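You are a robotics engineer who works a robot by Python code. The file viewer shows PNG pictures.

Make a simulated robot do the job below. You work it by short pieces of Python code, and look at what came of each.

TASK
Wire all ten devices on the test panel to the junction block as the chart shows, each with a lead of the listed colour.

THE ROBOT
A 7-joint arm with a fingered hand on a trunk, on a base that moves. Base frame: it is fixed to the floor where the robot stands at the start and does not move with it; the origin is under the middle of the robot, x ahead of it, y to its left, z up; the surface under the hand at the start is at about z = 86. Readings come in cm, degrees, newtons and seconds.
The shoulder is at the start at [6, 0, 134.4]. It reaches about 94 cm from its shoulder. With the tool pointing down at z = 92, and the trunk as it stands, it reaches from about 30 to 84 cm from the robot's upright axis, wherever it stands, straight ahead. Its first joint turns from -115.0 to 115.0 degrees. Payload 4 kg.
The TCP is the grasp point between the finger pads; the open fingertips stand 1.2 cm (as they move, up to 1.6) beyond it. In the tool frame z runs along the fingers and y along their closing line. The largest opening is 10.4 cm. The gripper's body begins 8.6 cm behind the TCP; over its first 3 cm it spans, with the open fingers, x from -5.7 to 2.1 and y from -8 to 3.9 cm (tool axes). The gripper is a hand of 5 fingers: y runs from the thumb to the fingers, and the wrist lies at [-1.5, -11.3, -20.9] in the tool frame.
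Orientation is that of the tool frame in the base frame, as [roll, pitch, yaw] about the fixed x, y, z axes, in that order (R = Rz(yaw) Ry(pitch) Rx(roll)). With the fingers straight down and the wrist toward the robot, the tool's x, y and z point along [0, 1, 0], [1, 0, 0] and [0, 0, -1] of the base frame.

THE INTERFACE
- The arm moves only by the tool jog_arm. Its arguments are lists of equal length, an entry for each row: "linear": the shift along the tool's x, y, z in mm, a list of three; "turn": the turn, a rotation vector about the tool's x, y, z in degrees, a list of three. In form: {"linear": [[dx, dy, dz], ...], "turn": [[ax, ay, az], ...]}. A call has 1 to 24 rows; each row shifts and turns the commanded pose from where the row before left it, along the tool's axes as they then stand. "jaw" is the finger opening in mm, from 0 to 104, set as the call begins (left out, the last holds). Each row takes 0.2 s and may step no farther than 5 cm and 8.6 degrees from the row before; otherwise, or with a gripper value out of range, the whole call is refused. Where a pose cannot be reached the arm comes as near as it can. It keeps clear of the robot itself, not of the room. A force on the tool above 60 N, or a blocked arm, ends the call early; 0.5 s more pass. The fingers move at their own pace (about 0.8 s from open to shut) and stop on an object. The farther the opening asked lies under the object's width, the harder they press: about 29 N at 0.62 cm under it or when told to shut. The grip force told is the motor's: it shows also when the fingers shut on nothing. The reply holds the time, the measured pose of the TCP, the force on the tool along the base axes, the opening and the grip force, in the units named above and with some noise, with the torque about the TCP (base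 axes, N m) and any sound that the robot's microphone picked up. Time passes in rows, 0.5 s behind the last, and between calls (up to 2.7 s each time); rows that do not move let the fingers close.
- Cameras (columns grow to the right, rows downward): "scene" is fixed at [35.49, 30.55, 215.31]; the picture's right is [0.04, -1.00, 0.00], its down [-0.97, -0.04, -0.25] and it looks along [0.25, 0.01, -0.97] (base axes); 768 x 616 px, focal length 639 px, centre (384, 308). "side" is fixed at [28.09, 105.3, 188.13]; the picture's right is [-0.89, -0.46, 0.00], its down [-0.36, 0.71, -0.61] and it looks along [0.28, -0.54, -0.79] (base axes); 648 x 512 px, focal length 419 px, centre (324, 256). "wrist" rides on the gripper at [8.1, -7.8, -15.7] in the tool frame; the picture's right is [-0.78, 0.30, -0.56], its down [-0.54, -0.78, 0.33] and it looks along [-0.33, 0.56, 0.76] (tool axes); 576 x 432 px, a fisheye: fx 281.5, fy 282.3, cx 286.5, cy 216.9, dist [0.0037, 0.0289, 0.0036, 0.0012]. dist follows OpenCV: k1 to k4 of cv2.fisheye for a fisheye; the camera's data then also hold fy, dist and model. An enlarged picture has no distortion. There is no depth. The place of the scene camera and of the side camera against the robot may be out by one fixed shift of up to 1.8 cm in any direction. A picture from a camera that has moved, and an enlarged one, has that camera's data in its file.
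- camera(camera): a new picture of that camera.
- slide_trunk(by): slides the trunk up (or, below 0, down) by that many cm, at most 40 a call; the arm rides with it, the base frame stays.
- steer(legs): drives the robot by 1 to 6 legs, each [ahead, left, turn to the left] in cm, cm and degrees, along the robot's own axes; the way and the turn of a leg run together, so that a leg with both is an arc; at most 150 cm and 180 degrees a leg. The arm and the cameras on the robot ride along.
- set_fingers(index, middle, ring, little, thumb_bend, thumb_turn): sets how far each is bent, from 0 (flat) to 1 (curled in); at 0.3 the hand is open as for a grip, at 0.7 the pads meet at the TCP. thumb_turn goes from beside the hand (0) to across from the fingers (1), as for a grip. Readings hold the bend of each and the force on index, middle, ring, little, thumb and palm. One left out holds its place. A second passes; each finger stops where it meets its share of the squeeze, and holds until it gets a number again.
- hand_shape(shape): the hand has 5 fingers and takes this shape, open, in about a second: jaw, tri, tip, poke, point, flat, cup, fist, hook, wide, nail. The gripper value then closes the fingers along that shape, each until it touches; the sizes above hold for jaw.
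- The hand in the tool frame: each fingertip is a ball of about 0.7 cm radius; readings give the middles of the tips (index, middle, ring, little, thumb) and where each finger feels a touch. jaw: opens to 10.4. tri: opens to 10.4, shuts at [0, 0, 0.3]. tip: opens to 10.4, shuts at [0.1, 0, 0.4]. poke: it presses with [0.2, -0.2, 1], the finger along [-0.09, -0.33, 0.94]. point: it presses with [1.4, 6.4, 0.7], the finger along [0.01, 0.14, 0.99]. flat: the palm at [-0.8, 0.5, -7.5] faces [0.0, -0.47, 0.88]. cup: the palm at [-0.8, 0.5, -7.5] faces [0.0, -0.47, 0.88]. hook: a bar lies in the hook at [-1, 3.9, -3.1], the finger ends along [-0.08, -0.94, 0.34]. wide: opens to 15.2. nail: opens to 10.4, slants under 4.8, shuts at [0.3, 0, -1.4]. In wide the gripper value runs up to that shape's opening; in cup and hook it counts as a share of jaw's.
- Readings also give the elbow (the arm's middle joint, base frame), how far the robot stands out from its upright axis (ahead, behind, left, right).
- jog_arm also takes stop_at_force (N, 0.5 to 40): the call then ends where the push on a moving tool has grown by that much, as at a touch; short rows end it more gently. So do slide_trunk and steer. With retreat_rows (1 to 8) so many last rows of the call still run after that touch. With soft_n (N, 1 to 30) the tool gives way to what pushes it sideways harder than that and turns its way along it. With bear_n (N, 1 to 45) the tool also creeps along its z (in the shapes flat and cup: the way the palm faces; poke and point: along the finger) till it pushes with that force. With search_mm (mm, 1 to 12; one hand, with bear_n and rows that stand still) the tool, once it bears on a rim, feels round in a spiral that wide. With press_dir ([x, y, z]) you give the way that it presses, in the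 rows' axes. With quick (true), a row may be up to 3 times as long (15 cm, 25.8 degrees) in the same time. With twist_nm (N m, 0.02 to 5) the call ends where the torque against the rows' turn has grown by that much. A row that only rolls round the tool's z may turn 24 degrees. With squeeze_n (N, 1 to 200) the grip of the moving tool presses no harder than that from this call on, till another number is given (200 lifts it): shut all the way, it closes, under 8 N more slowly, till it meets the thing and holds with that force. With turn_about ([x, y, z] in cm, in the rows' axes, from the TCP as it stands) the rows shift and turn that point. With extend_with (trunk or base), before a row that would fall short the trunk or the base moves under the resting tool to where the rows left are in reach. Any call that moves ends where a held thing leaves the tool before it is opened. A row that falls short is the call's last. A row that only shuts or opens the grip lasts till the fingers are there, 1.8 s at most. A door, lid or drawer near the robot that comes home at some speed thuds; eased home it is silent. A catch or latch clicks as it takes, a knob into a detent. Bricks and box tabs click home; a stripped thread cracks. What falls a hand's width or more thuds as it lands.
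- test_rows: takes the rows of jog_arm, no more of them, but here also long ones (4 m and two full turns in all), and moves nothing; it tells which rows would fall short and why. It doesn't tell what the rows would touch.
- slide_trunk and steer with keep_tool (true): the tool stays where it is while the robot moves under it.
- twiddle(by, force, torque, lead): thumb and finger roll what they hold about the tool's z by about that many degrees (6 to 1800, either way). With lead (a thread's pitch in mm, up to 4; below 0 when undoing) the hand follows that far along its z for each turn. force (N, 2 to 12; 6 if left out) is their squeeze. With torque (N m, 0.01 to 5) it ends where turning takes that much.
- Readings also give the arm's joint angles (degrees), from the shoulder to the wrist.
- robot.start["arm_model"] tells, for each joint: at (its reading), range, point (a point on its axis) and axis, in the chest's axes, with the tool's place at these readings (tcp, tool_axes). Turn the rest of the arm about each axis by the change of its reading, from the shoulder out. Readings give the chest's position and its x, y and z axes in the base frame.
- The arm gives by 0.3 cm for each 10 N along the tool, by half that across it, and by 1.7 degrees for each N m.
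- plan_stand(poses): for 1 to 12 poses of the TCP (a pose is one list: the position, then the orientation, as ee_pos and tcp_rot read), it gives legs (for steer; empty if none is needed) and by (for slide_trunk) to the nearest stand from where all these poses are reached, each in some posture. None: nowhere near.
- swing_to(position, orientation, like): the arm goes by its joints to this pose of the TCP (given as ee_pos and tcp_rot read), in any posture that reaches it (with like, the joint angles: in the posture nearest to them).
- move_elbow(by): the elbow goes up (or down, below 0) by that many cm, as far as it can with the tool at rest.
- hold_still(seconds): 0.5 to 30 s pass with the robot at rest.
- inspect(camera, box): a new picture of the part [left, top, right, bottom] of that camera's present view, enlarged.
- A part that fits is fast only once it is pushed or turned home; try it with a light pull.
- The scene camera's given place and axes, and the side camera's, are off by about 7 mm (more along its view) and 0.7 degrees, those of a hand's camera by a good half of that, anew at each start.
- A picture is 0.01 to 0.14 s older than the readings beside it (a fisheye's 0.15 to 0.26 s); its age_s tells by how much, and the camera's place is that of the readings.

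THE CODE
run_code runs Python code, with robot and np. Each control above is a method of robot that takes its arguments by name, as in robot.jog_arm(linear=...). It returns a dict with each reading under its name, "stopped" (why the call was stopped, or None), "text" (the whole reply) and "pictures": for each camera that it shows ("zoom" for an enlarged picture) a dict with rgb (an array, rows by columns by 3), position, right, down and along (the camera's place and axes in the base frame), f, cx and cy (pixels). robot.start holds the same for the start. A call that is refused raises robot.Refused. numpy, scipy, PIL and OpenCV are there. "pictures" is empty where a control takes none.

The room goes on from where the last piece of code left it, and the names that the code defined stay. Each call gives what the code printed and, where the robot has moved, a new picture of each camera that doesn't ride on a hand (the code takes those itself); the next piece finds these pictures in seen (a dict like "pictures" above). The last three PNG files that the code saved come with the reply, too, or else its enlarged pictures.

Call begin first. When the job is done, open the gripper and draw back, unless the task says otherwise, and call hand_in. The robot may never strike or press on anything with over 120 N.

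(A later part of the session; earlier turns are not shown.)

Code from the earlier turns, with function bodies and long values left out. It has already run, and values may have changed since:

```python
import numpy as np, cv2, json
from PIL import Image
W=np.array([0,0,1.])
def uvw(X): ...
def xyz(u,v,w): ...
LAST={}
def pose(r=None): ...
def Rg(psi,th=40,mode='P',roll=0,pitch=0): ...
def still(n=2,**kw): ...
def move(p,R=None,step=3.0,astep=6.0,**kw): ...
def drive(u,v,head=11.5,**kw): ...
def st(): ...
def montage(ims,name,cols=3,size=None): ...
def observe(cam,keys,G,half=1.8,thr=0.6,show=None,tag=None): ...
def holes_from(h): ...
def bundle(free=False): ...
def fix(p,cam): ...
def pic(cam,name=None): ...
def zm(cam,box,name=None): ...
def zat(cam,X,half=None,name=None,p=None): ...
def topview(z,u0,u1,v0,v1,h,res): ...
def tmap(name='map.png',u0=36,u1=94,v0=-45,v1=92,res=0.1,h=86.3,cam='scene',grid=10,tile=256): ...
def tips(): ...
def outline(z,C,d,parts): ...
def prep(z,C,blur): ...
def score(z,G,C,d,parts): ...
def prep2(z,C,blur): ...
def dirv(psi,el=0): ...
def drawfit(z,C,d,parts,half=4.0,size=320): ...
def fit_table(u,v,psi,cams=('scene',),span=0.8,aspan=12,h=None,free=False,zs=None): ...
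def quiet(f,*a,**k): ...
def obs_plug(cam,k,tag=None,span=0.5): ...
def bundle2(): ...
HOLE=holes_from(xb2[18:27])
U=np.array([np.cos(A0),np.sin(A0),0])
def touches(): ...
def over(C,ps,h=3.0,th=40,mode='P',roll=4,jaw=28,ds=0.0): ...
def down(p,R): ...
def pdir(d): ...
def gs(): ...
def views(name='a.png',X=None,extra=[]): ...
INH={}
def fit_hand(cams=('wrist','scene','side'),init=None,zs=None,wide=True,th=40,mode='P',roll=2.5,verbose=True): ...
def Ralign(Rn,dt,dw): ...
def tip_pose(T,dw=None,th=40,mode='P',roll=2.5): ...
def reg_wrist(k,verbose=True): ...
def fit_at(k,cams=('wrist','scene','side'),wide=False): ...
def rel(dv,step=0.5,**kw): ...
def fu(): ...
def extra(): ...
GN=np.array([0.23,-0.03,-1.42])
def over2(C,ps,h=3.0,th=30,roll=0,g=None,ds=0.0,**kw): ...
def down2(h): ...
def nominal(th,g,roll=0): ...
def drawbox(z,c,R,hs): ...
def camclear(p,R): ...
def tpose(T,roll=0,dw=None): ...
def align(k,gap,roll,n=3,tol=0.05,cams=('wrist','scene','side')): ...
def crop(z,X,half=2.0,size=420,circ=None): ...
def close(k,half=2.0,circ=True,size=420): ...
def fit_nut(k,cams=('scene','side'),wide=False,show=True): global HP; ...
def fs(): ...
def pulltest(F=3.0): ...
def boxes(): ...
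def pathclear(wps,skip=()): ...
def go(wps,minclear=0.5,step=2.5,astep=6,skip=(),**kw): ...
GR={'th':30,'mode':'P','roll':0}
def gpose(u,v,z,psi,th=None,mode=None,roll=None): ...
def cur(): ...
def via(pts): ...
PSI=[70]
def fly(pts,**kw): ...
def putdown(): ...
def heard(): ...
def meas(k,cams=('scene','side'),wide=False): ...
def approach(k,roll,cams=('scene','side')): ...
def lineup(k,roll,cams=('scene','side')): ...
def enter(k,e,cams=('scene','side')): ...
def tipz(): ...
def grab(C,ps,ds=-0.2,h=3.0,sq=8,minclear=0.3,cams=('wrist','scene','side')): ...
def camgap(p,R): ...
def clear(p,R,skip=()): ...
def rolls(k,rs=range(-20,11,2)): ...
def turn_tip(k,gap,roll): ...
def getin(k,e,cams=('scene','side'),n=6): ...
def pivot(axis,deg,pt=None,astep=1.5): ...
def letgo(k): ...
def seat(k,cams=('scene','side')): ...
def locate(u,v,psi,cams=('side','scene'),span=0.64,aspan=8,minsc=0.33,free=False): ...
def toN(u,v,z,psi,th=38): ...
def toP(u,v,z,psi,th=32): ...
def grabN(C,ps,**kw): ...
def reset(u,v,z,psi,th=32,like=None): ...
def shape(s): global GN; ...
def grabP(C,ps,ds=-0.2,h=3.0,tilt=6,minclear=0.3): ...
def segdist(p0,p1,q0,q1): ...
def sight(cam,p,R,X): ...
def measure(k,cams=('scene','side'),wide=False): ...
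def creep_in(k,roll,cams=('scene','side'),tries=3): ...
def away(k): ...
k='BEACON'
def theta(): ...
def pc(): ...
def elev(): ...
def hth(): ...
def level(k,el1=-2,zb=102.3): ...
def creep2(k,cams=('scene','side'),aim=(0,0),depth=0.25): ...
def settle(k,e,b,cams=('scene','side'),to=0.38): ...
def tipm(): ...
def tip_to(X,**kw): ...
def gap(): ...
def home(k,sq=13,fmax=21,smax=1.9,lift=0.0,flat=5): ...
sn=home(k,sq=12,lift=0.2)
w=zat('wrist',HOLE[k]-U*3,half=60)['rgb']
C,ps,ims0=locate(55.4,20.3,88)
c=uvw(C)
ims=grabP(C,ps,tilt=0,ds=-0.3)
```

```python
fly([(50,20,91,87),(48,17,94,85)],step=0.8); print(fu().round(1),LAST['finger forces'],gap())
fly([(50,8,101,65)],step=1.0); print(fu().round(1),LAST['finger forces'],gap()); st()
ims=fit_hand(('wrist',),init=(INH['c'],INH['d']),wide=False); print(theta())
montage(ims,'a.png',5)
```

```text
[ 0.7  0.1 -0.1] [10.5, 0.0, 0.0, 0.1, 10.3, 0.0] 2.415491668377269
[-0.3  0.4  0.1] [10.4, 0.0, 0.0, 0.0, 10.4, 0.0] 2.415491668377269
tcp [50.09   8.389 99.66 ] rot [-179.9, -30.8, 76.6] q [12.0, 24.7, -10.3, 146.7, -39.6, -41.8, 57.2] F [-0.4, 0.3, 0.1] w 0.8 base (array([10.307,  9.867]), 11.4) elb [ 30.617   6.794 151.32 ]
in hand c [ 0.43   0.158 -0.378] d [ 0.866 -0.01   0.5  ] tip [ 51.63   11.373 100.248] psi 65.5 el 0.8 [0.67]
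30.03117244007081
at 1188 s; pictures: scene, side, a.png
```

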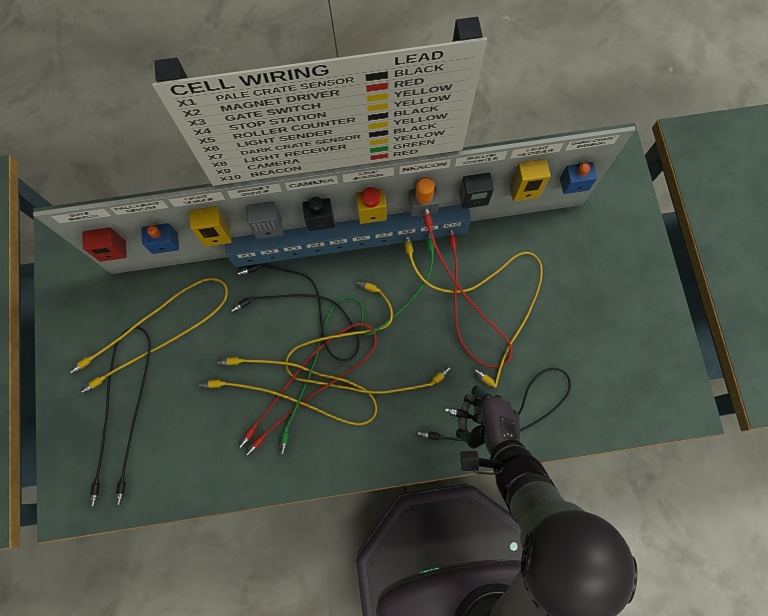

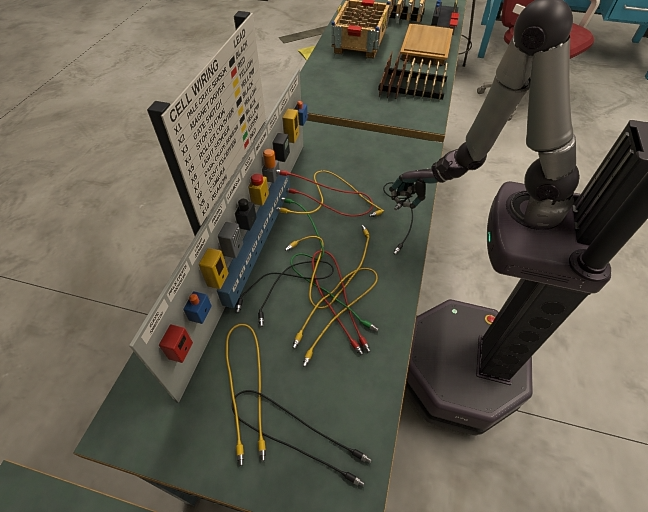

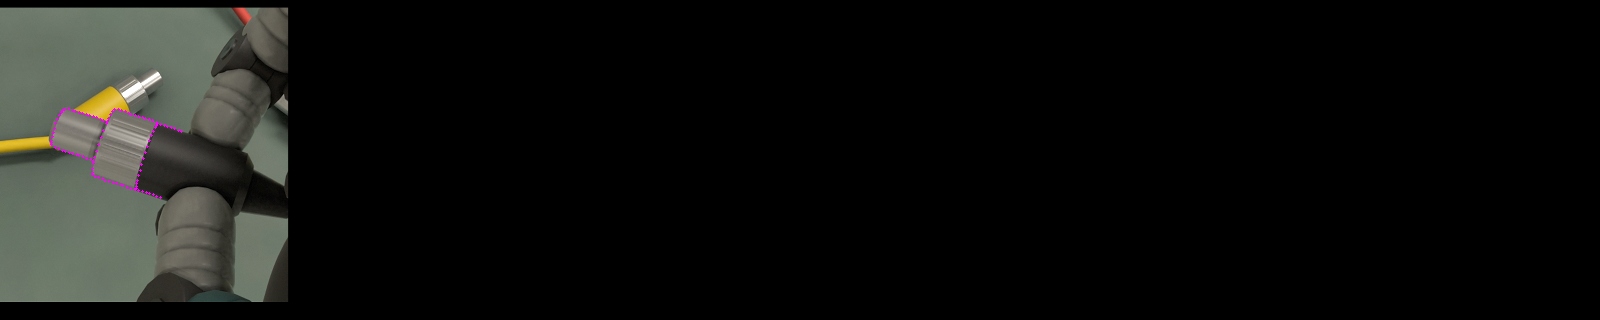

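```python
INH['c']=GN+Rg(0,31,'P',0).T@(U*0.3-W*0.2)
fly([(60,2,103,30)],step=1.0)
drive(10,-3); print(cur(),fu().round(1),gap())
drive(10,-18,keep_tool=True); print(cur(),fu().round(1),gap())
fly([(66,-17,103,10),(76,-20.5,104,0)],step=1.0); still(2); st(); print(gap(),LAST['finger forces'])
k='DARK'
ims=fit_hand(init=(INH['c'],INH['d'])); print(theta())
montage(ims+close(k,size=320),'a.png',3)
for r_ in (-15,-10,-5,0): 
    P_=tpose(HOLE[k]-U*0.2,r_); print(r_,round(sight('side',*P_,HOLE[k]-U*1.5),1),round(sight('scene',*P_,HOLE[k]-U*1.5),1),clear(*tpose(HOLE[k]+U*1.6,r_)))
```

```text
(array([ 59.838, -10.776, 103.134]), np.float64(30.042413015330308)) [-0.  -0.1  0.2] 2.415491668377269
(array([ 59.787, -10.725, 103.074]), np.float64(30.042413015330308)) [ 1.  -0.8  0.4] 2.415491668377269
tcp [ 76.463 -20.225 102.64 ] rot [-179.9, -31.1, 11.7] q [-26.5, 46.2, -22.6, 91.0, 130.6, -36.1, -27.9] F [0.4, -0.2, 0.4] w 0.75 base (array([  9.807, -17.659]), 11.4) elb [ 38.247  -6.408 143.66 ]
2.415491668377269 [10.3, 0.0, 0.0, 0.0, 10.1, 0.0]
in hand c [ 0.436 -0.005 -0.949] d [ 0.884 -0.001  0.467] tip [ 79.521 -20.218 103.859] psi 0.1 el 3.3 [0.55, 0.52, 0.7]
27.82644884129216
-15 1.4 1.8 (1.2, 'inT', 'DARK')
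-10 1.2 1.9 (1.2, 'inT', 'DARK')
-5 1.2 1.6 (1.2, 'inT', 'DARK')
0 1.2 1.0 (1.2, 'inT', 'DARK')
at 1202 s; pictures: scene, side, a.png
```

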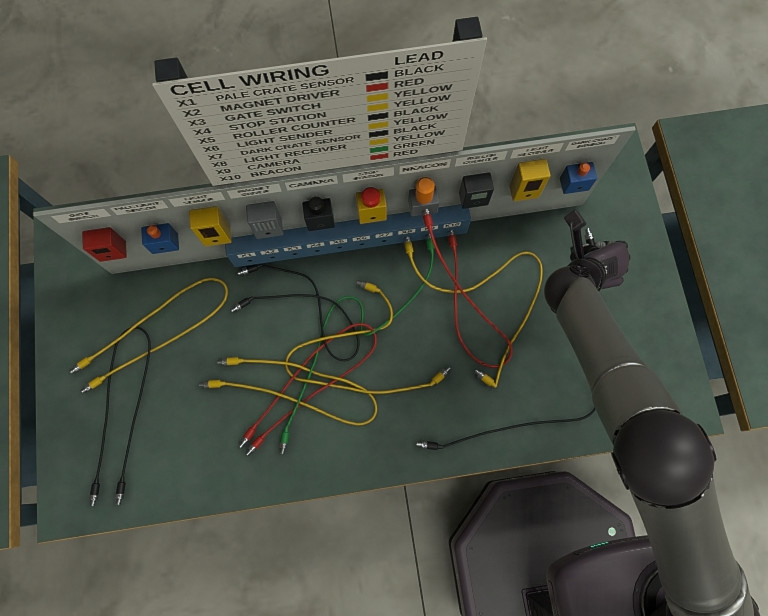

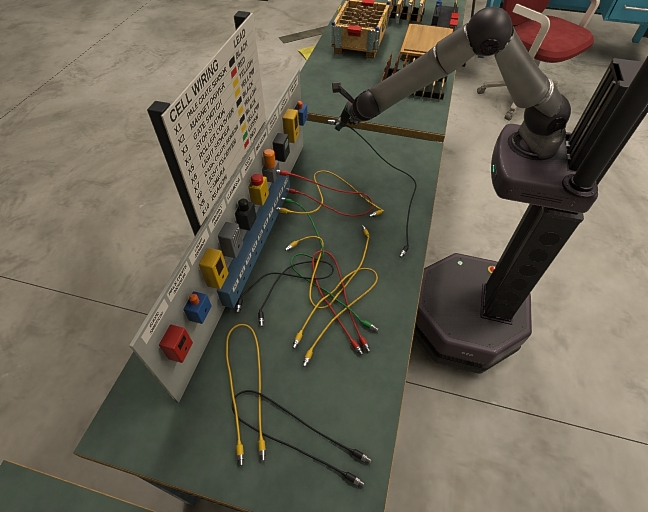

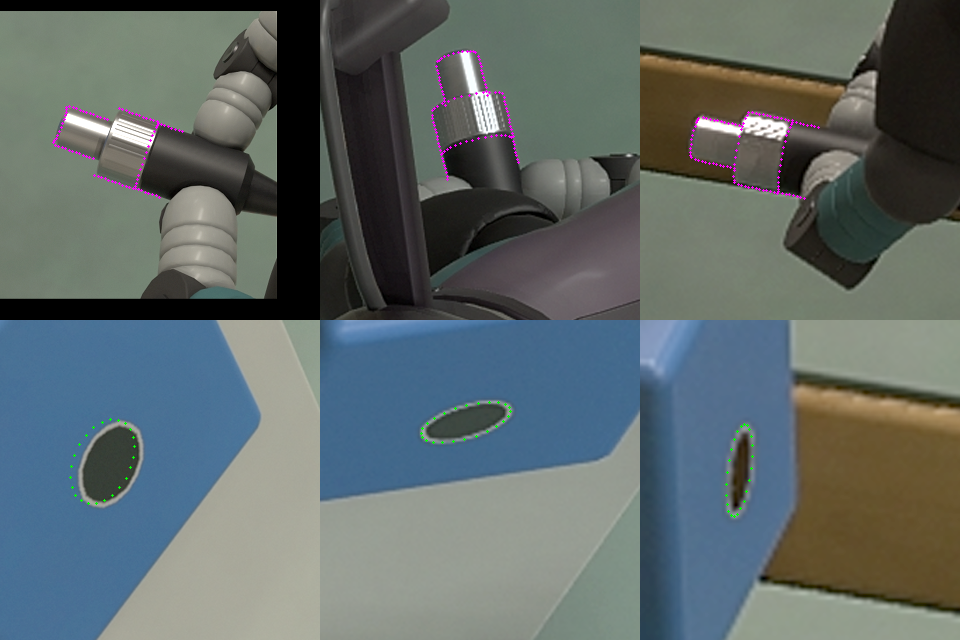

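```python
def aim_pose(k,gap_,roll,thmin=25):
    el=max(0,thmin-theta()); dw=U*np.cos(np.radians(el))+W*np.sin(np.radians(el))
    return tpose(HOLE[k]-U*gap_,roll,dw),el
def align(k,roll,cams=('scene','side'),thmin=25):
    (p,R),el=aim_pose(k,2.4,roll,thmin)
    print('final',clear(p+U*3.8,R))
    go([(p-U*2,R),(p,R)],step=0.8,astep=3,minclear=0.2); PSI[0]=0; still(3)
    e,d,ims=measure(k,cams,wide=True); print('  theta %.1f gap %.2f'%(theta(),gap()),fu().round(1))
    for i in range(2):
        (p,R),el=aim_pose(k,1.5,roll,thmin)
        if el>9: montage(ims,'a.png',3); raise RuntimeError('plug pitched in the grip')
        if clear(p,R)[0]<0: raise RuntimeError(f'too close {clear(p,R)}')
        move(p,R,step=0.4,astep=1.5); still(2); e,d,ims=measure(k,cams); print('  theta %.1f hand %.1f'%(theta(),hth()))
        if abs(d[0])<2.2 and abs(d[1]-el)<3: break
    return ims
ims=align(k,-10)
e,b,f,ims=creep2(k)
montage(ims+close(k,size=320),'a.png',5)
```

```text
final (1.4, 'inT', 'DARK')
  tip-hole [-2.32 -0.02 -0.05] dir 1.3 -0.3 [0.55, 0.61]
  theta 27.9 gap 2.42 [-0.2 -0.2 -0.2]
  tip-hole [-1.53 -0.1   0.06] dir -0.3 -0.5 [0.59, 0.61]
  theta 28.6 hand 28.5
  tip-hole [-1.53 -0.1   0.06] dir -0.3 -0.5 [0.59, 0.61]
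  tip-hole [-0.87  0.08  0.12] dir -0.6 -0.8 [0.67, 0.6]
  tip-hole [-0.67 -0.03  0.01] dir -0.7 -1.1 [0.67, 0.6]
  tip-hole [-0.25  0.02 -0.04] dir -0.1 -0.8 [0.64, 0.6]
  tip-hole [-0.16  0.01 -0.09] dir -0.6 -1.7 [0.64, 0.6]
  tip-hole [-0.17 -0.04  0.08] dir 0.2 -0.9 [0.65, 0.59]
  tip-hole [-0.16 -0.03  0.08] dir 0.3 -0.5 [0.64, 0.6]
 F [-1.8 -1.  -0.1] tip-hole [ 0.177 -0.03  -0.147] body [ 0.038 -0.016] dir -1.2 -2.4 -2.4 [0.73, 0.63]
at 1216 s; pictures: scene, side, a.png
```

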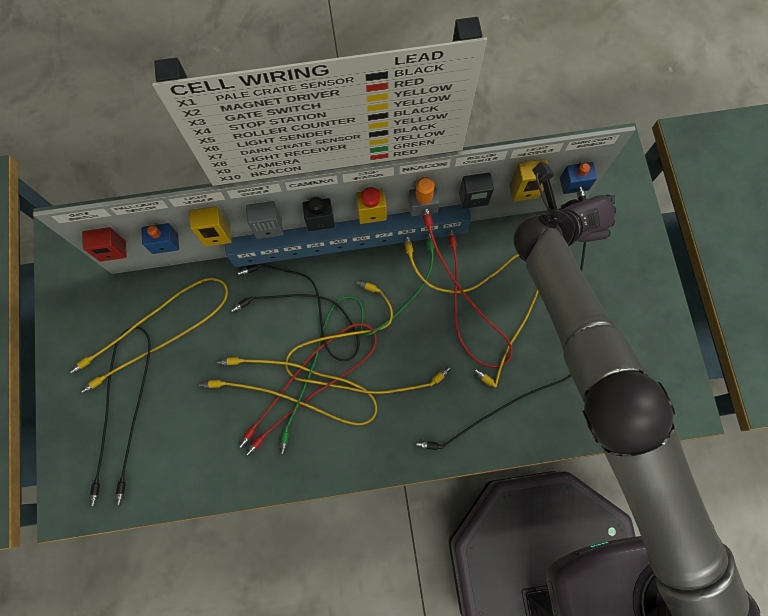

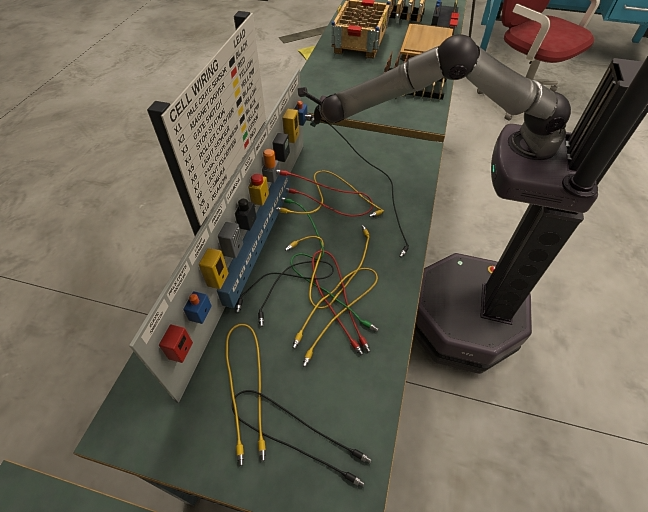

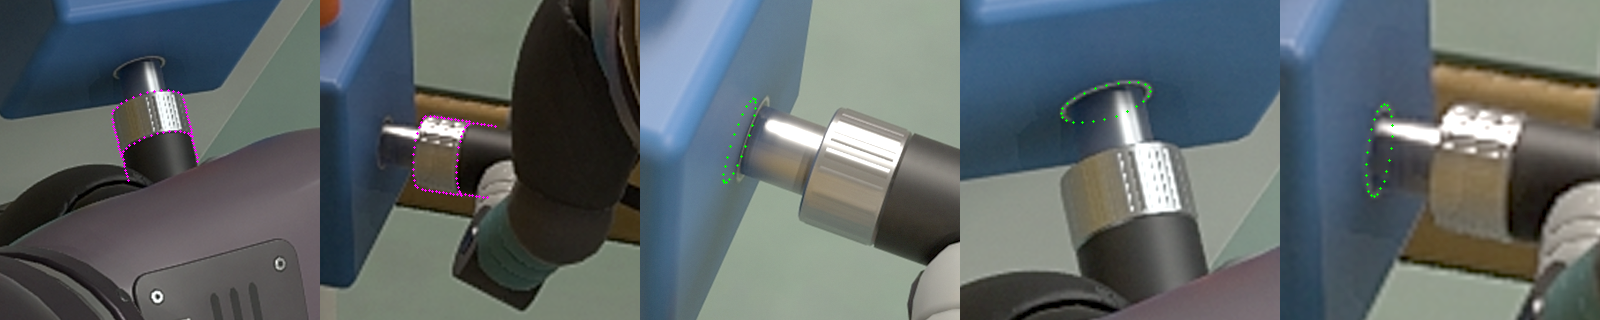

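```python
rel(U*0.2,step=0.06); still(4); print(fu().round(1)); e,b,ims=fit_nut(k)
if e[0]>0.28:
    sn=home(k,sq=15); print(sn)
ims=seat(k)
w=zat('wrist',HOLE[k]-U*2,half=60)['rgb']
montage([cv2.resize(w,(426,320))]+ims,'a.png',3)
```

```text
[-4.3 -0.6 -0.4]
tip-hole [ 0.294 -0.029 -0.133] body [-0.039 -0.004] dir 0.2 -2.3 -2.3 [0.72, 0.63]
   ['heard: snap'] at 1.35
  push -5.5/0.1/-0.3(2.43) -5.1/0.2/-0.3(2.43) -7.9/0.1/-0.4(2.43) -8.8/-0.4/-0.4(2.43) -11.8/-0.4/0.2(2.43) -11.7/0.1/-0.1(2.43) -13.7/-0.2/-0.5(2.43) -10.2/-1.1/-0.5(2.40) -10.0/-0.0/0.2(2.40)
F [-10.032  -0.006   0.17 ] ff 15.1 14.3 0.0 shear 0.10 0.27 tcp [ 85.918 -20.927 103.   ] []
True
  seat DARK gap 0.02 score 0.20
at 1231 s; pictures: scene, side, a.png
```

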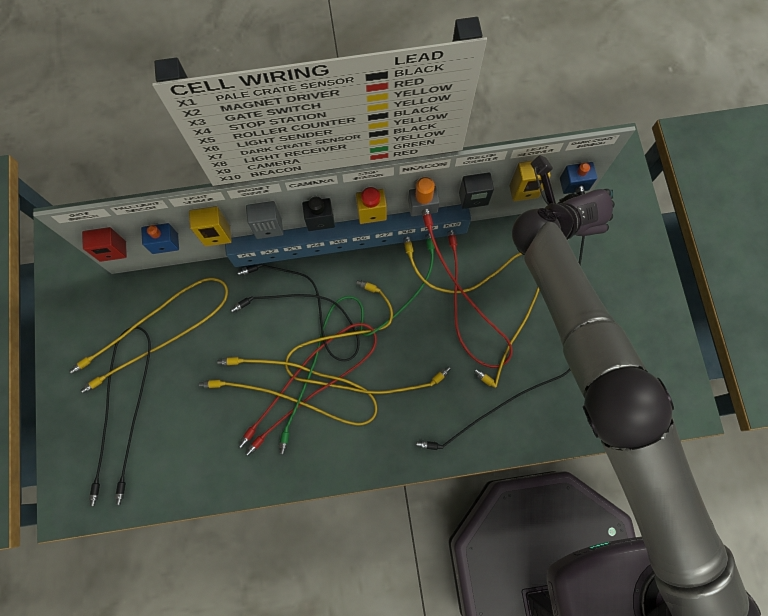

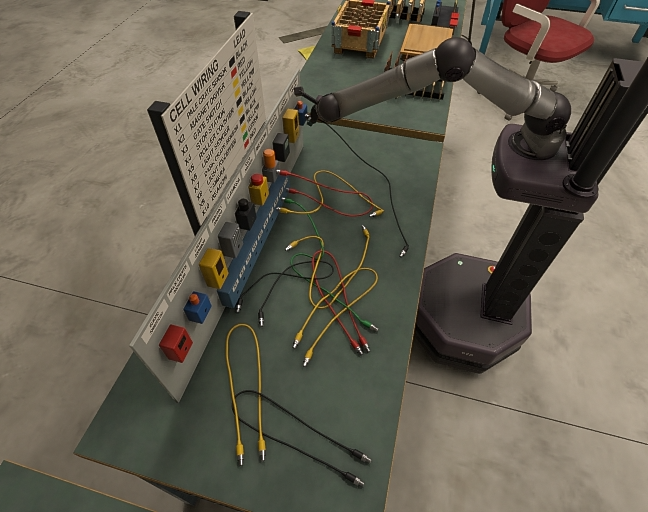

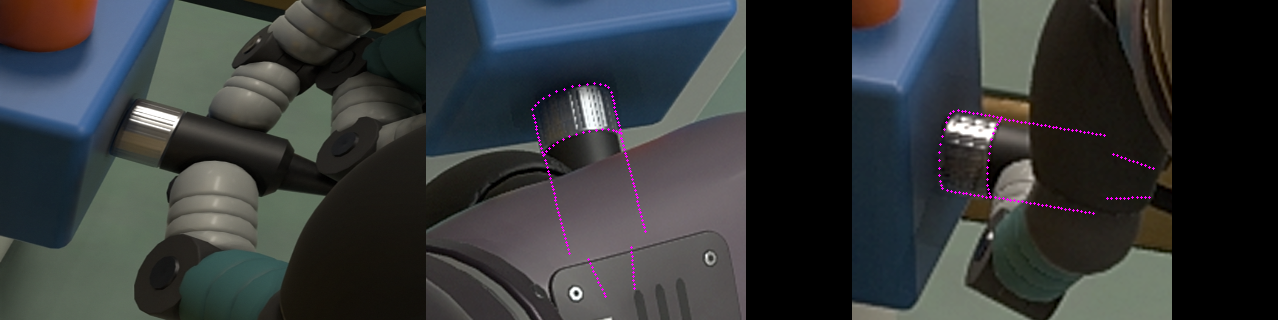

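```python
letgo(k); GR.update(mode='P',th=31,roll=0)
ims=seat(k)
fly([(66,-15,110,0)],step=2.5)
drive(10,-6)
fly([(55,-10,108,45)],step=2.5)
raw=tmap('map.png',40,94,-30,30,0.07); st()
```

```text
last push -13.2
  pull 4.5 []
  slid [ 2.4 -0.5  1.1] [3.4, 0.1, 0.0, 0.1, 2.7, 0.0]
  open [0.0, 0.0, 0.1, 0.0, 0.0, 0.0]
  seat DARK gap 0.04 score 0.32
tcp [ 55.445  -9.661 106.7  ] rot [179.9, -31.0, 56.6] q [-2.2, 8.9, -11.7, 140.9, -1.1, -16.4, 48.0] F [0.9, 0.1, 0.1] w 2.56 base (array([ 9.982, -6.317]), 11.5) elb [ 21.27   -6.164 154.5  ]
at 1253 s; pictures: scene, side, map.png
```

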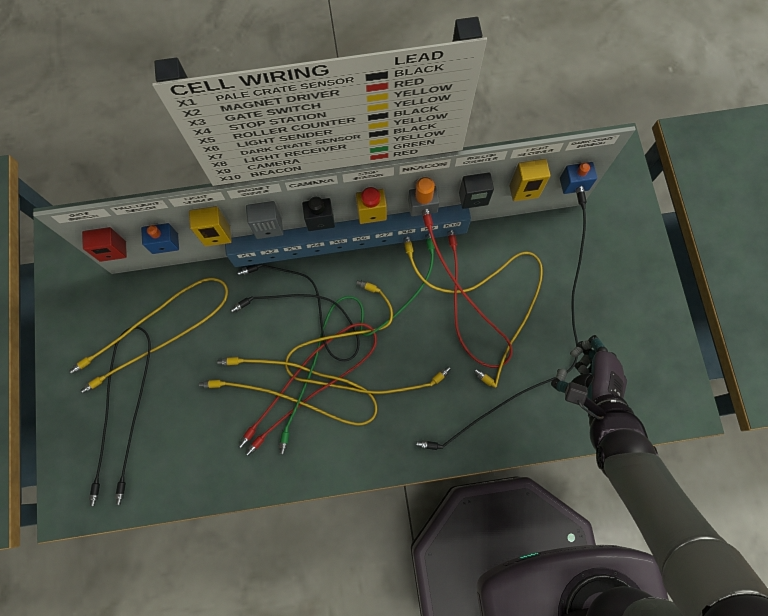

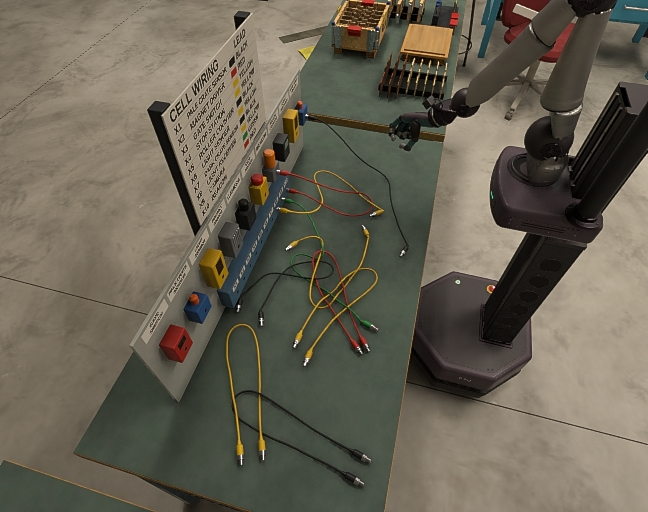

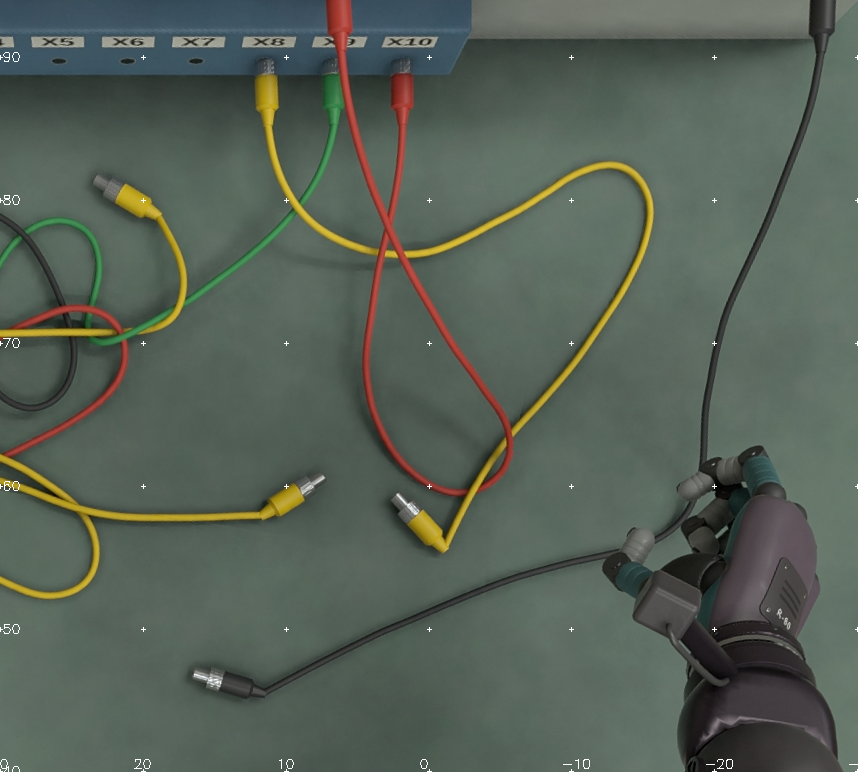

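```python
C,ps,ims0=locate(57.2,0.4,44)
c=uvw(C); still(3,jaw=21)
fly([(c[0],c[1],97,ps)],step=2); st()
ims=grabP(C,ps,tilt=0,ds=-0.25)
montage(ims0+ims,'a.png',5)
```

```text
plug [56.956  0.296 86.65 ] psi 42.9 el 0.0 score 0.66
tcp [57.346  0.75  95.54 ] rot [-179.7, -31.0, 55.0] q [-23.0, 37.0, -7.1, 135.6, 29.4, -38.0, 45.2] F [0.5, -0.2, 0.6] w 2.09 base (array([ 9.982, -6.317]), 11.5) elb [ 35.052   1.356 147.55 ]
pressed z 87.17 87.21 [0.1, 0.0, 0.0, 0.1, 0.0, 0.0] 4 off [0.1  0.06]
[]
Traceback (most recent call last):
  File "code119", line 4, in <module>
    ims=grabP(C,ps,tilt=0,ds=-0.25)
  File "code76", line 13, in grabP
    if tipz()>87.02: print(touches()); raise RuntimeError('too high')
                                       ^^^^^^^^^^^^^^^^^^^^^^^^^^^^^^
RuntimeError: too high
at 1265 s; pictures: scene, side, 2351_zoom.png, 2352_zoom.png
```

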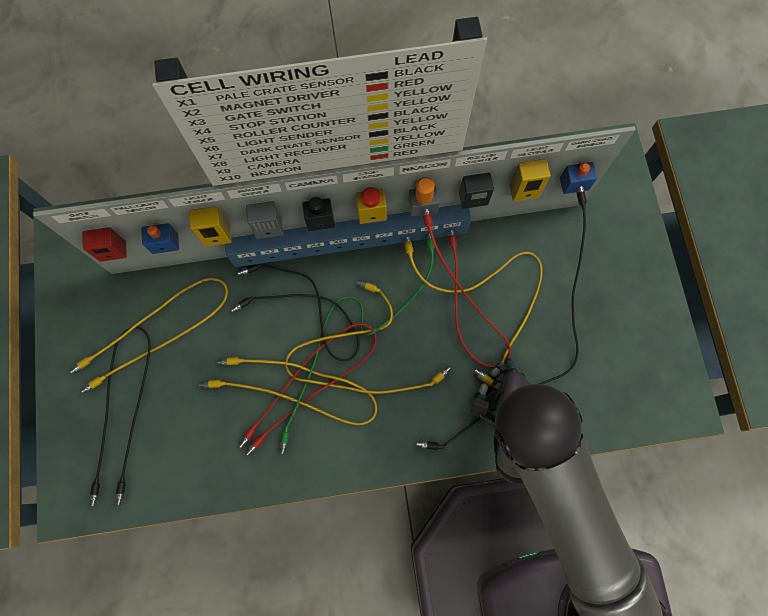

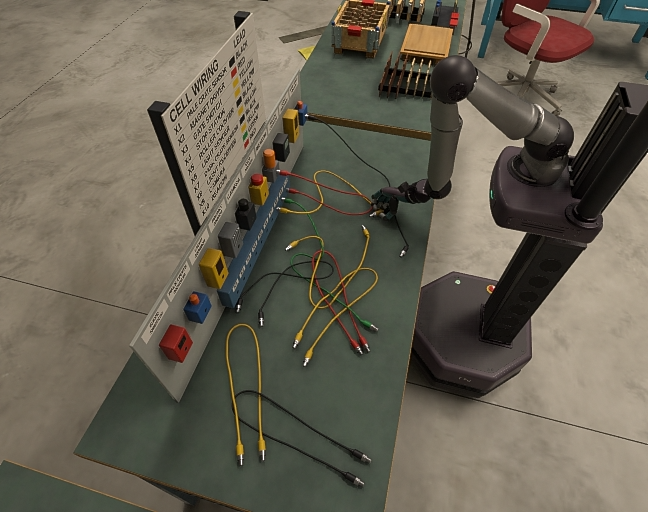

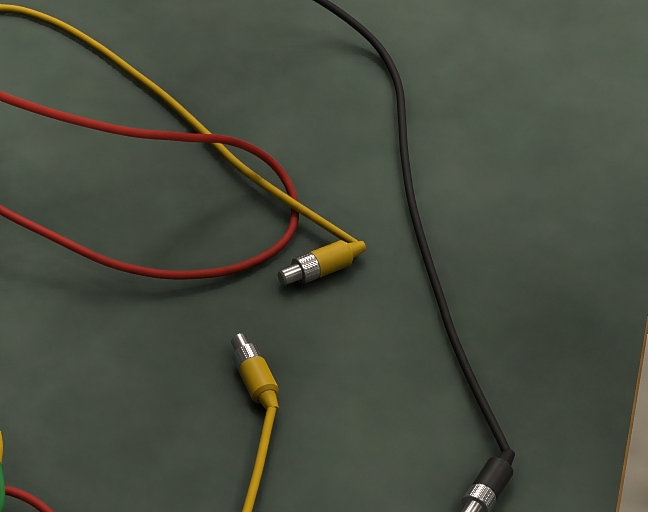

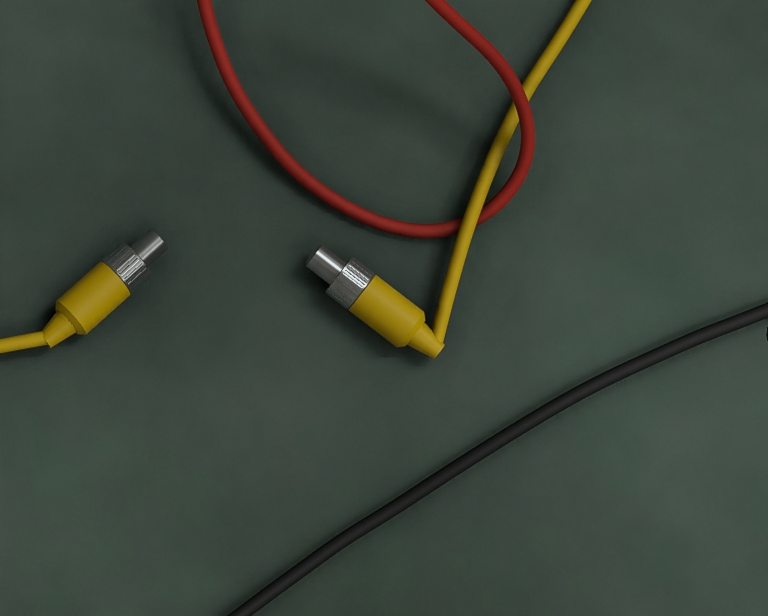

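```python
r=still(7,bear_n=3,press_dir=pdir(-W),jaw=0,squeeze_n=5); t=tips(); print(t.round(2),gap(),r['finger forces'],touches(),fu())
w=zat('wrist',C,half=70)['rgb']; s=zat('side',C)['rgb']
montage([w,s],'a.png',2)
```

```text
[[57.64 -0.75 87.05]
 [54.44 -1.91 90.14]
 [52.92 -2.89 89.88]
 [51.83 -3.78 89.81]
 [55.88  1.03 87.16]] 2.5039169315294787 [4.8, 0.0, 0.0, 0.0, 6.4, 0.1] ['touch: [[0.5, 0.71, -0.92], -, -, -, [0.08, -0.89, -1.43]]'] [-0.043 -0.502  3.07 ]
at 1267 s; pictures: scene, side, a.png
```

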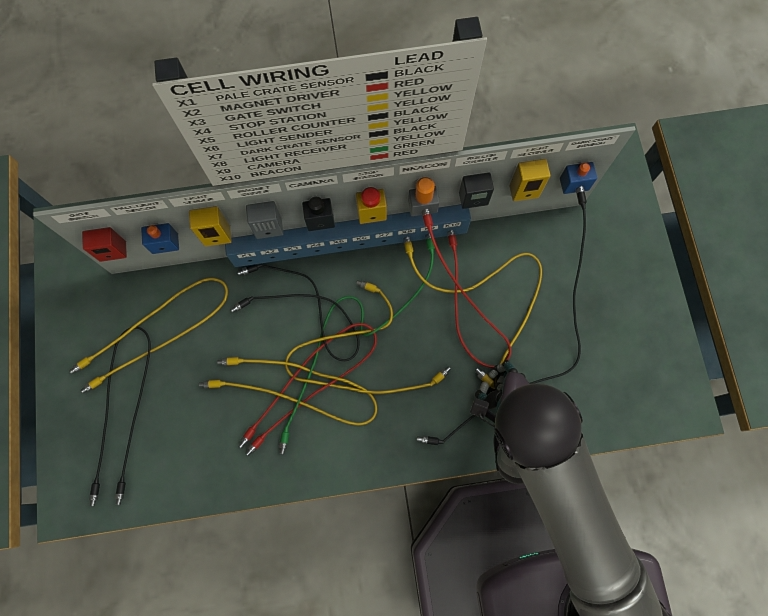

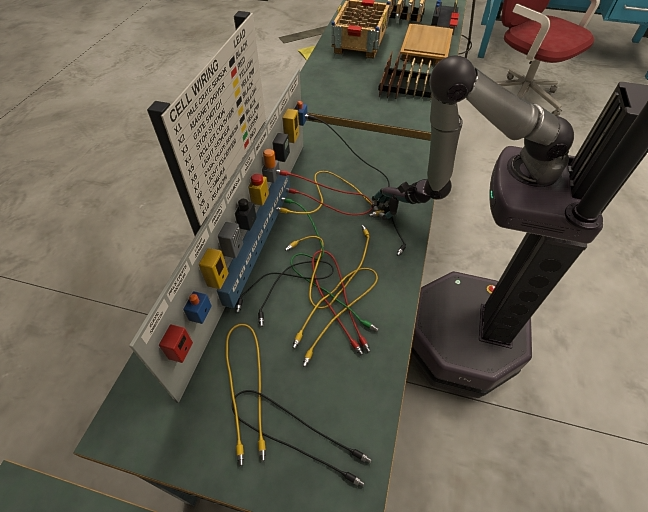

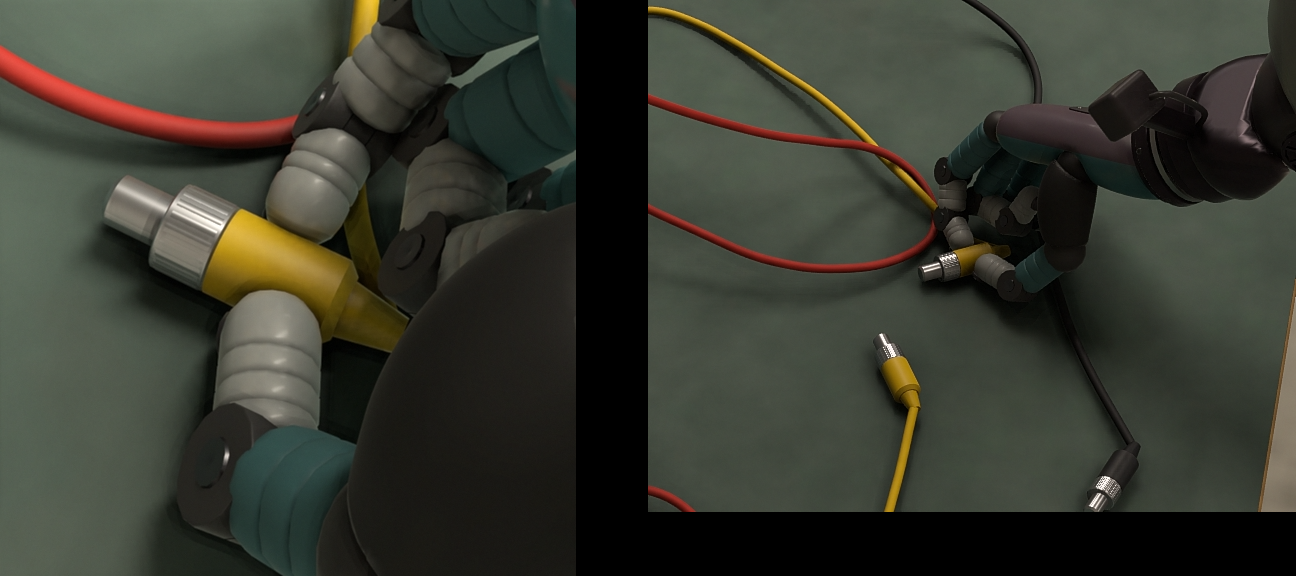

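```python
rel(W*1.0,step=0.4); g,ps=cur(); print(gap(),LAST['finger forces'])
fly([(56.5,4.2,g[2],60)],step=0.6); print(gap(),LAST['finger forces'])
putdown(); still(2,jaw=24)
C,ps,ims0=locate(56.6,4.3,58,span=0.9,aspan=14)
ims=grabP(C,ps,tilt=0,ds=-0.25)
montage(ims0+ims,'a.png',5)
```

```text
2.488473427625861 [3.1, 0.1, 0.0, 0.0, 3.7, 0.0]
2.488473427625861 [3.2, 0.0, 0.1, 0.1, 3.4, 0.1]
STOPPED: stopped in row 6: the force on the tool changed by as much as was aske
put at (array([56.555,  4.323, 87.244]), np.float64(59.64962628212894))
plug [56.658  4.599 86.65 ] psi 56.8 el 0.0 score 0.61
pressed z 86.85 86.9 [1.0, 0.0, 0.0, 0.0, 2.9, 0.1] 1 off [-0.01  0.26]
closed z 86.81 86.95 gap 2.46 [8.6, 0.1, 0.0, 0.1, 7.7, 0.0]
lifted gap 2.45 [7.0, 0.1, 0.1, 0.1, 7.1, 0.0] [ 0.1 -0.2 -0.4]
plug axis above tips -0.34 psi 57.9 el 0.8 [0.49, 0.59, 0.6] theta 30.0
at 1285 s; pictures: scene, side, a.png
```

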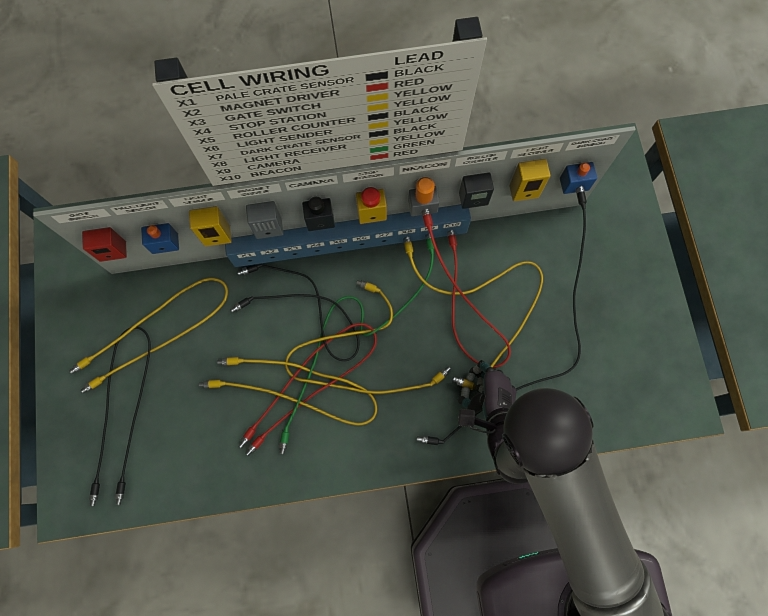

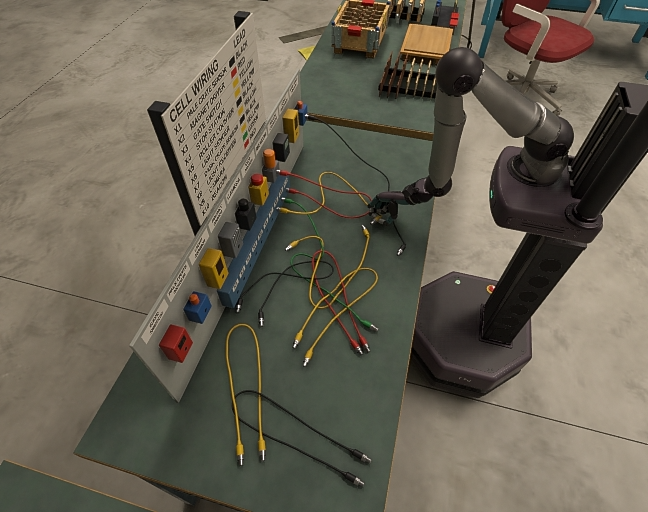

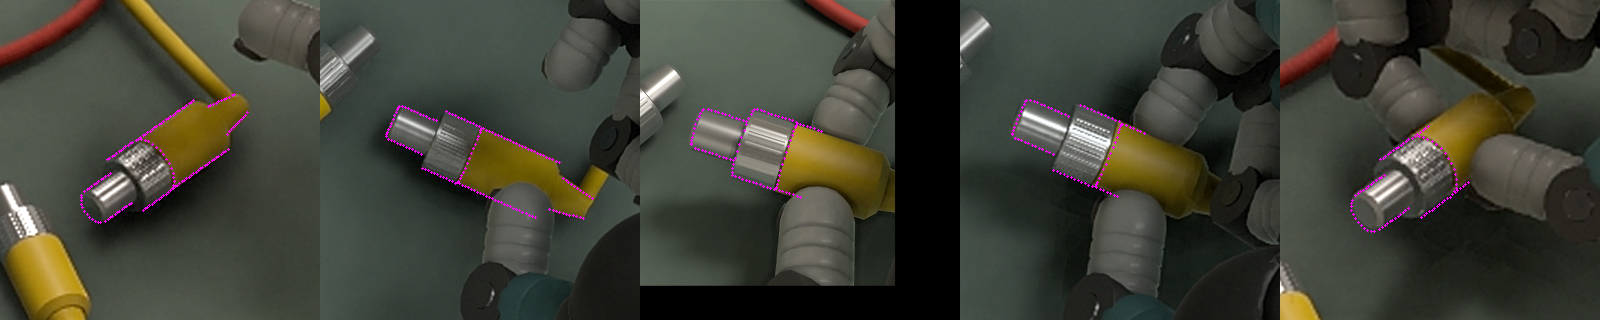

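```python
still(3,jaw=0,squeeze_n=16); print(LAST['finger forces'],gap())
fly([(54,0,92,45),(53,-8,96,20)],step=0.9); print(fu().round(1),LAST['finger forces'],gap())
fly([(60,-13,100,5),(68,-13,102,0)],step=0.9); still(2); print(fu().round(1),LAST['finger forces'],gap())
ims=fit_hand(init=(INH['c'],INH['d'])); print(theta())
a=zat('side',xyz(68,-5,92),half=70)['rgb']
montage(ims,'a.png',3); Image.fromarray(a).save('b.png')
```

```text
[8.3, 0.0, 0.1, 0.0, 8.4, 0.1] 2.4533038947509134
[1.1 0.4 0.4] [8.2, 0.0, 0.0, 0.1, 8.4, 0.0] 2.5073691391576154
[ 0.1 -0.1 -0.1] [8.3, 0.0, 0.1, 0.1, 8.3, 0.0] 2.5073691391576154
in hand c [ 0.09  -0.165 -1.311] d [ 0.869 -0.026  0.494] tip [ 71.362 -12.764 101.986] psi 1.9 el 1.6 [0.4, 0.48, 0.53]
29.61818997555424
at 1295 s; pictures: scene, side, a.png, b.png
```

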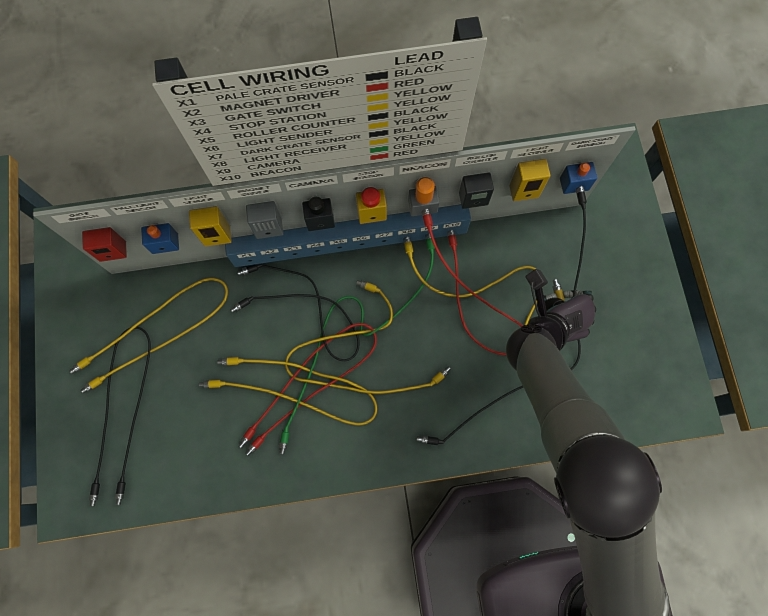

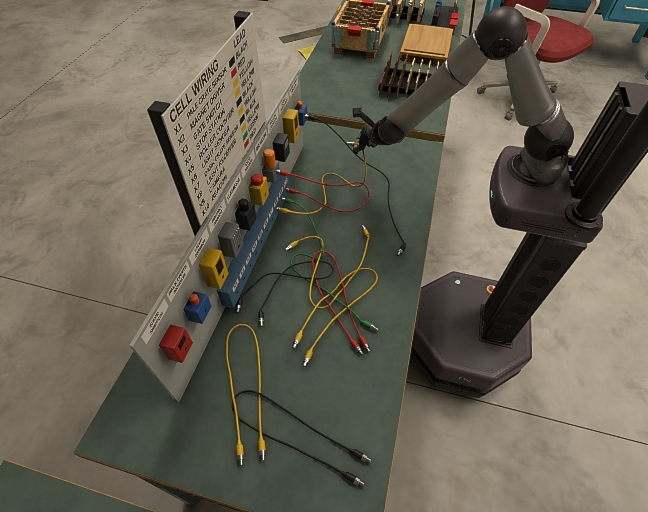

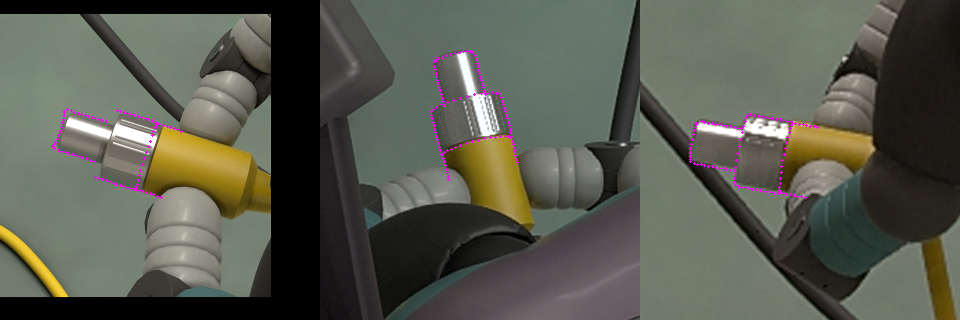

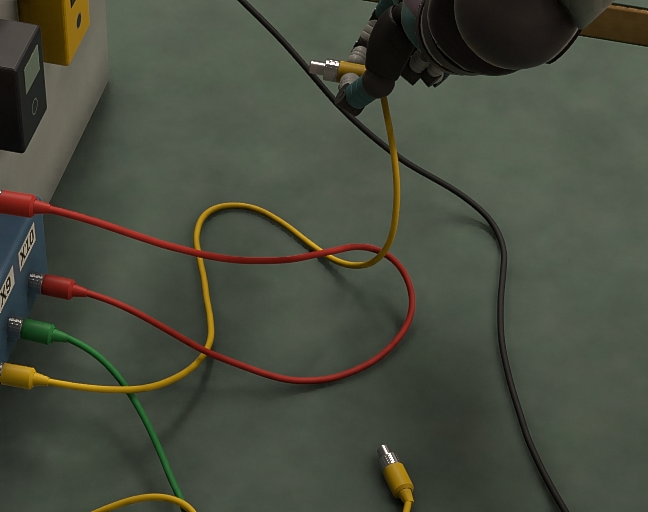

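```python
k='LRECV'
fly([(78,-11,104,0)],step=0.9); still(2); print(fu().round(1),LAST['finger forces'],gap())
ims,s=quiet(fit_hand,init=(INH['c'],INH['d'])); print(theta())
ims=align(k,-7)
e,b,f,ims=creep2(k)
montage(ims+close(k,size=320),'a.png',5)
```

```text
[-0.8  0.4  0.1] [8.4, 0.0, 0.1, 0.0, 8.3, 0.0] 2.5073691391576154
29.512833159141135
final (1.0, 'thT', 'LRECV')
  tip-hole [-2.47  0.09  0.05] dir -0.4 -0.2 [0.52, 0.54]
  theta 29.5 gap 2.51 [ 0.  -0.4 -0.3]
  tip-hole [-1.46 -0.07 -0.04] dir -0.8 -0.4 [0.6, 0.54]
  theta 30.2 hand 30.0
  tip-hole [-1.46 -0.07 -0.04] dir -0.7 -0.3 [0.6, 0.54]
  tip-hole [-0.79  0.02  0.03] dir -0.8 -0.0 [0.64, 0.52]
  tip-hole [-0.61  0.02  0.06] dir -0.9 -0.2 [0.64, 0.53]
  tip-hole [-0.37  0.02 -0.01] dir -0.7 -0.2 [0.6, 0.5]
  tip-hole [-0.1   0.01 -0.08] dir -0.7 -1.0 [0.59, 0.48]
  tip-hole [-0.09 -0.01 -0.09] dir -1.1 -0.7 [0.59, 0.48]
  tip-hole [-0.02  0.09  0.01] dir 0.0 -1.3 [0.56, 0.47]
 F [-3.4  0.6 -0.4] tip-hole [0.031 0.061 0.044] body [-0.021  0.071] dir 1.5 -0.5 -0.5 [0.64, 0.45]
at 1312 s; pictures: scene, side, a.png
```

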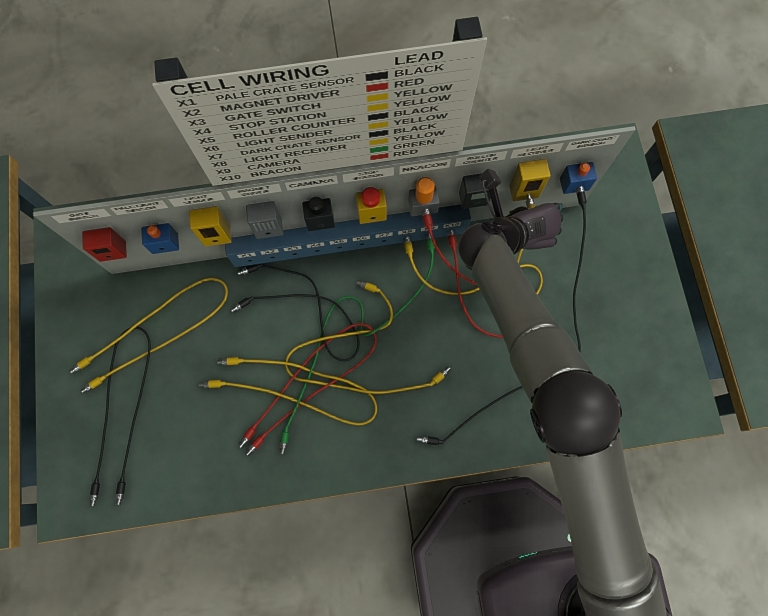

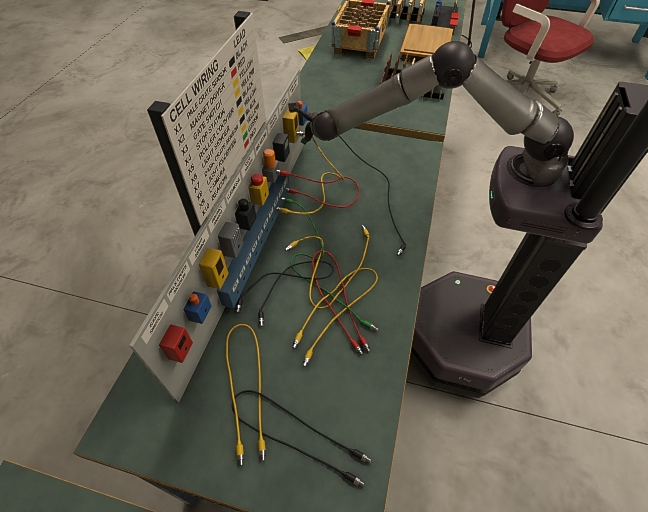

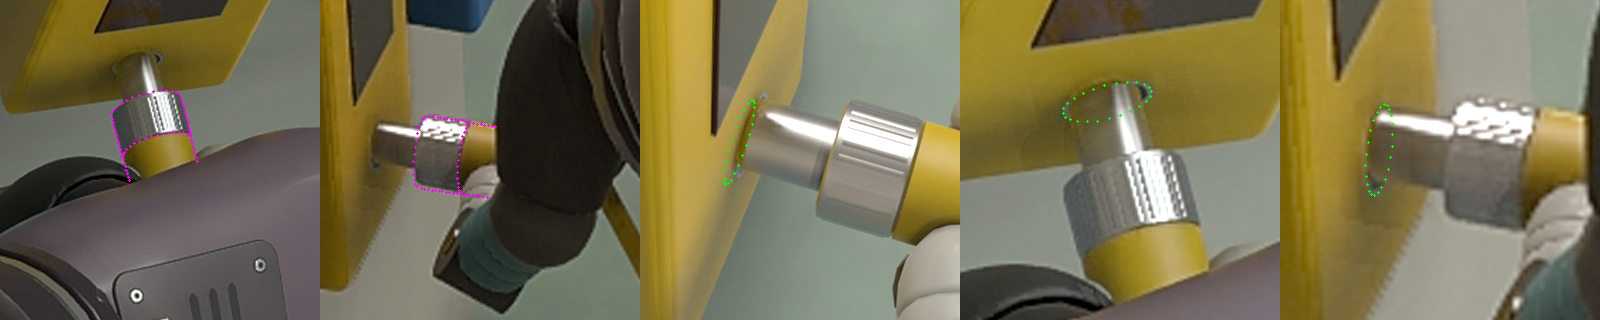

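```python
rel(-U*0.7,step=0.15); still(2)
e,b,f,ims=creep2(k,aim=(-0.01,-0.08))
montage(ims+close(k,size=320),'a.png',5)
```

```text
tip-hole [-0.57 -0.11  0.17] dir -3.0 0.4 [0.63, 0.51]
  tip-hole [-0.28  0.02 -0.11] dir -2.7 0.5 [0.61, 0.47]
  tip-hole [-0.11 -0.02 -0.07] dir -1.6 0.2 [0.6, 0.48]
 F [-1.1  0.1 -0.4] tip-hole [ 0.113 -0.079 -0.227] body [ 0.001 -0.047] dir -1.4 -3.2 -3.2 [0.66, 0.47]
at 1320 s; pictures: scene, side, a.png
```

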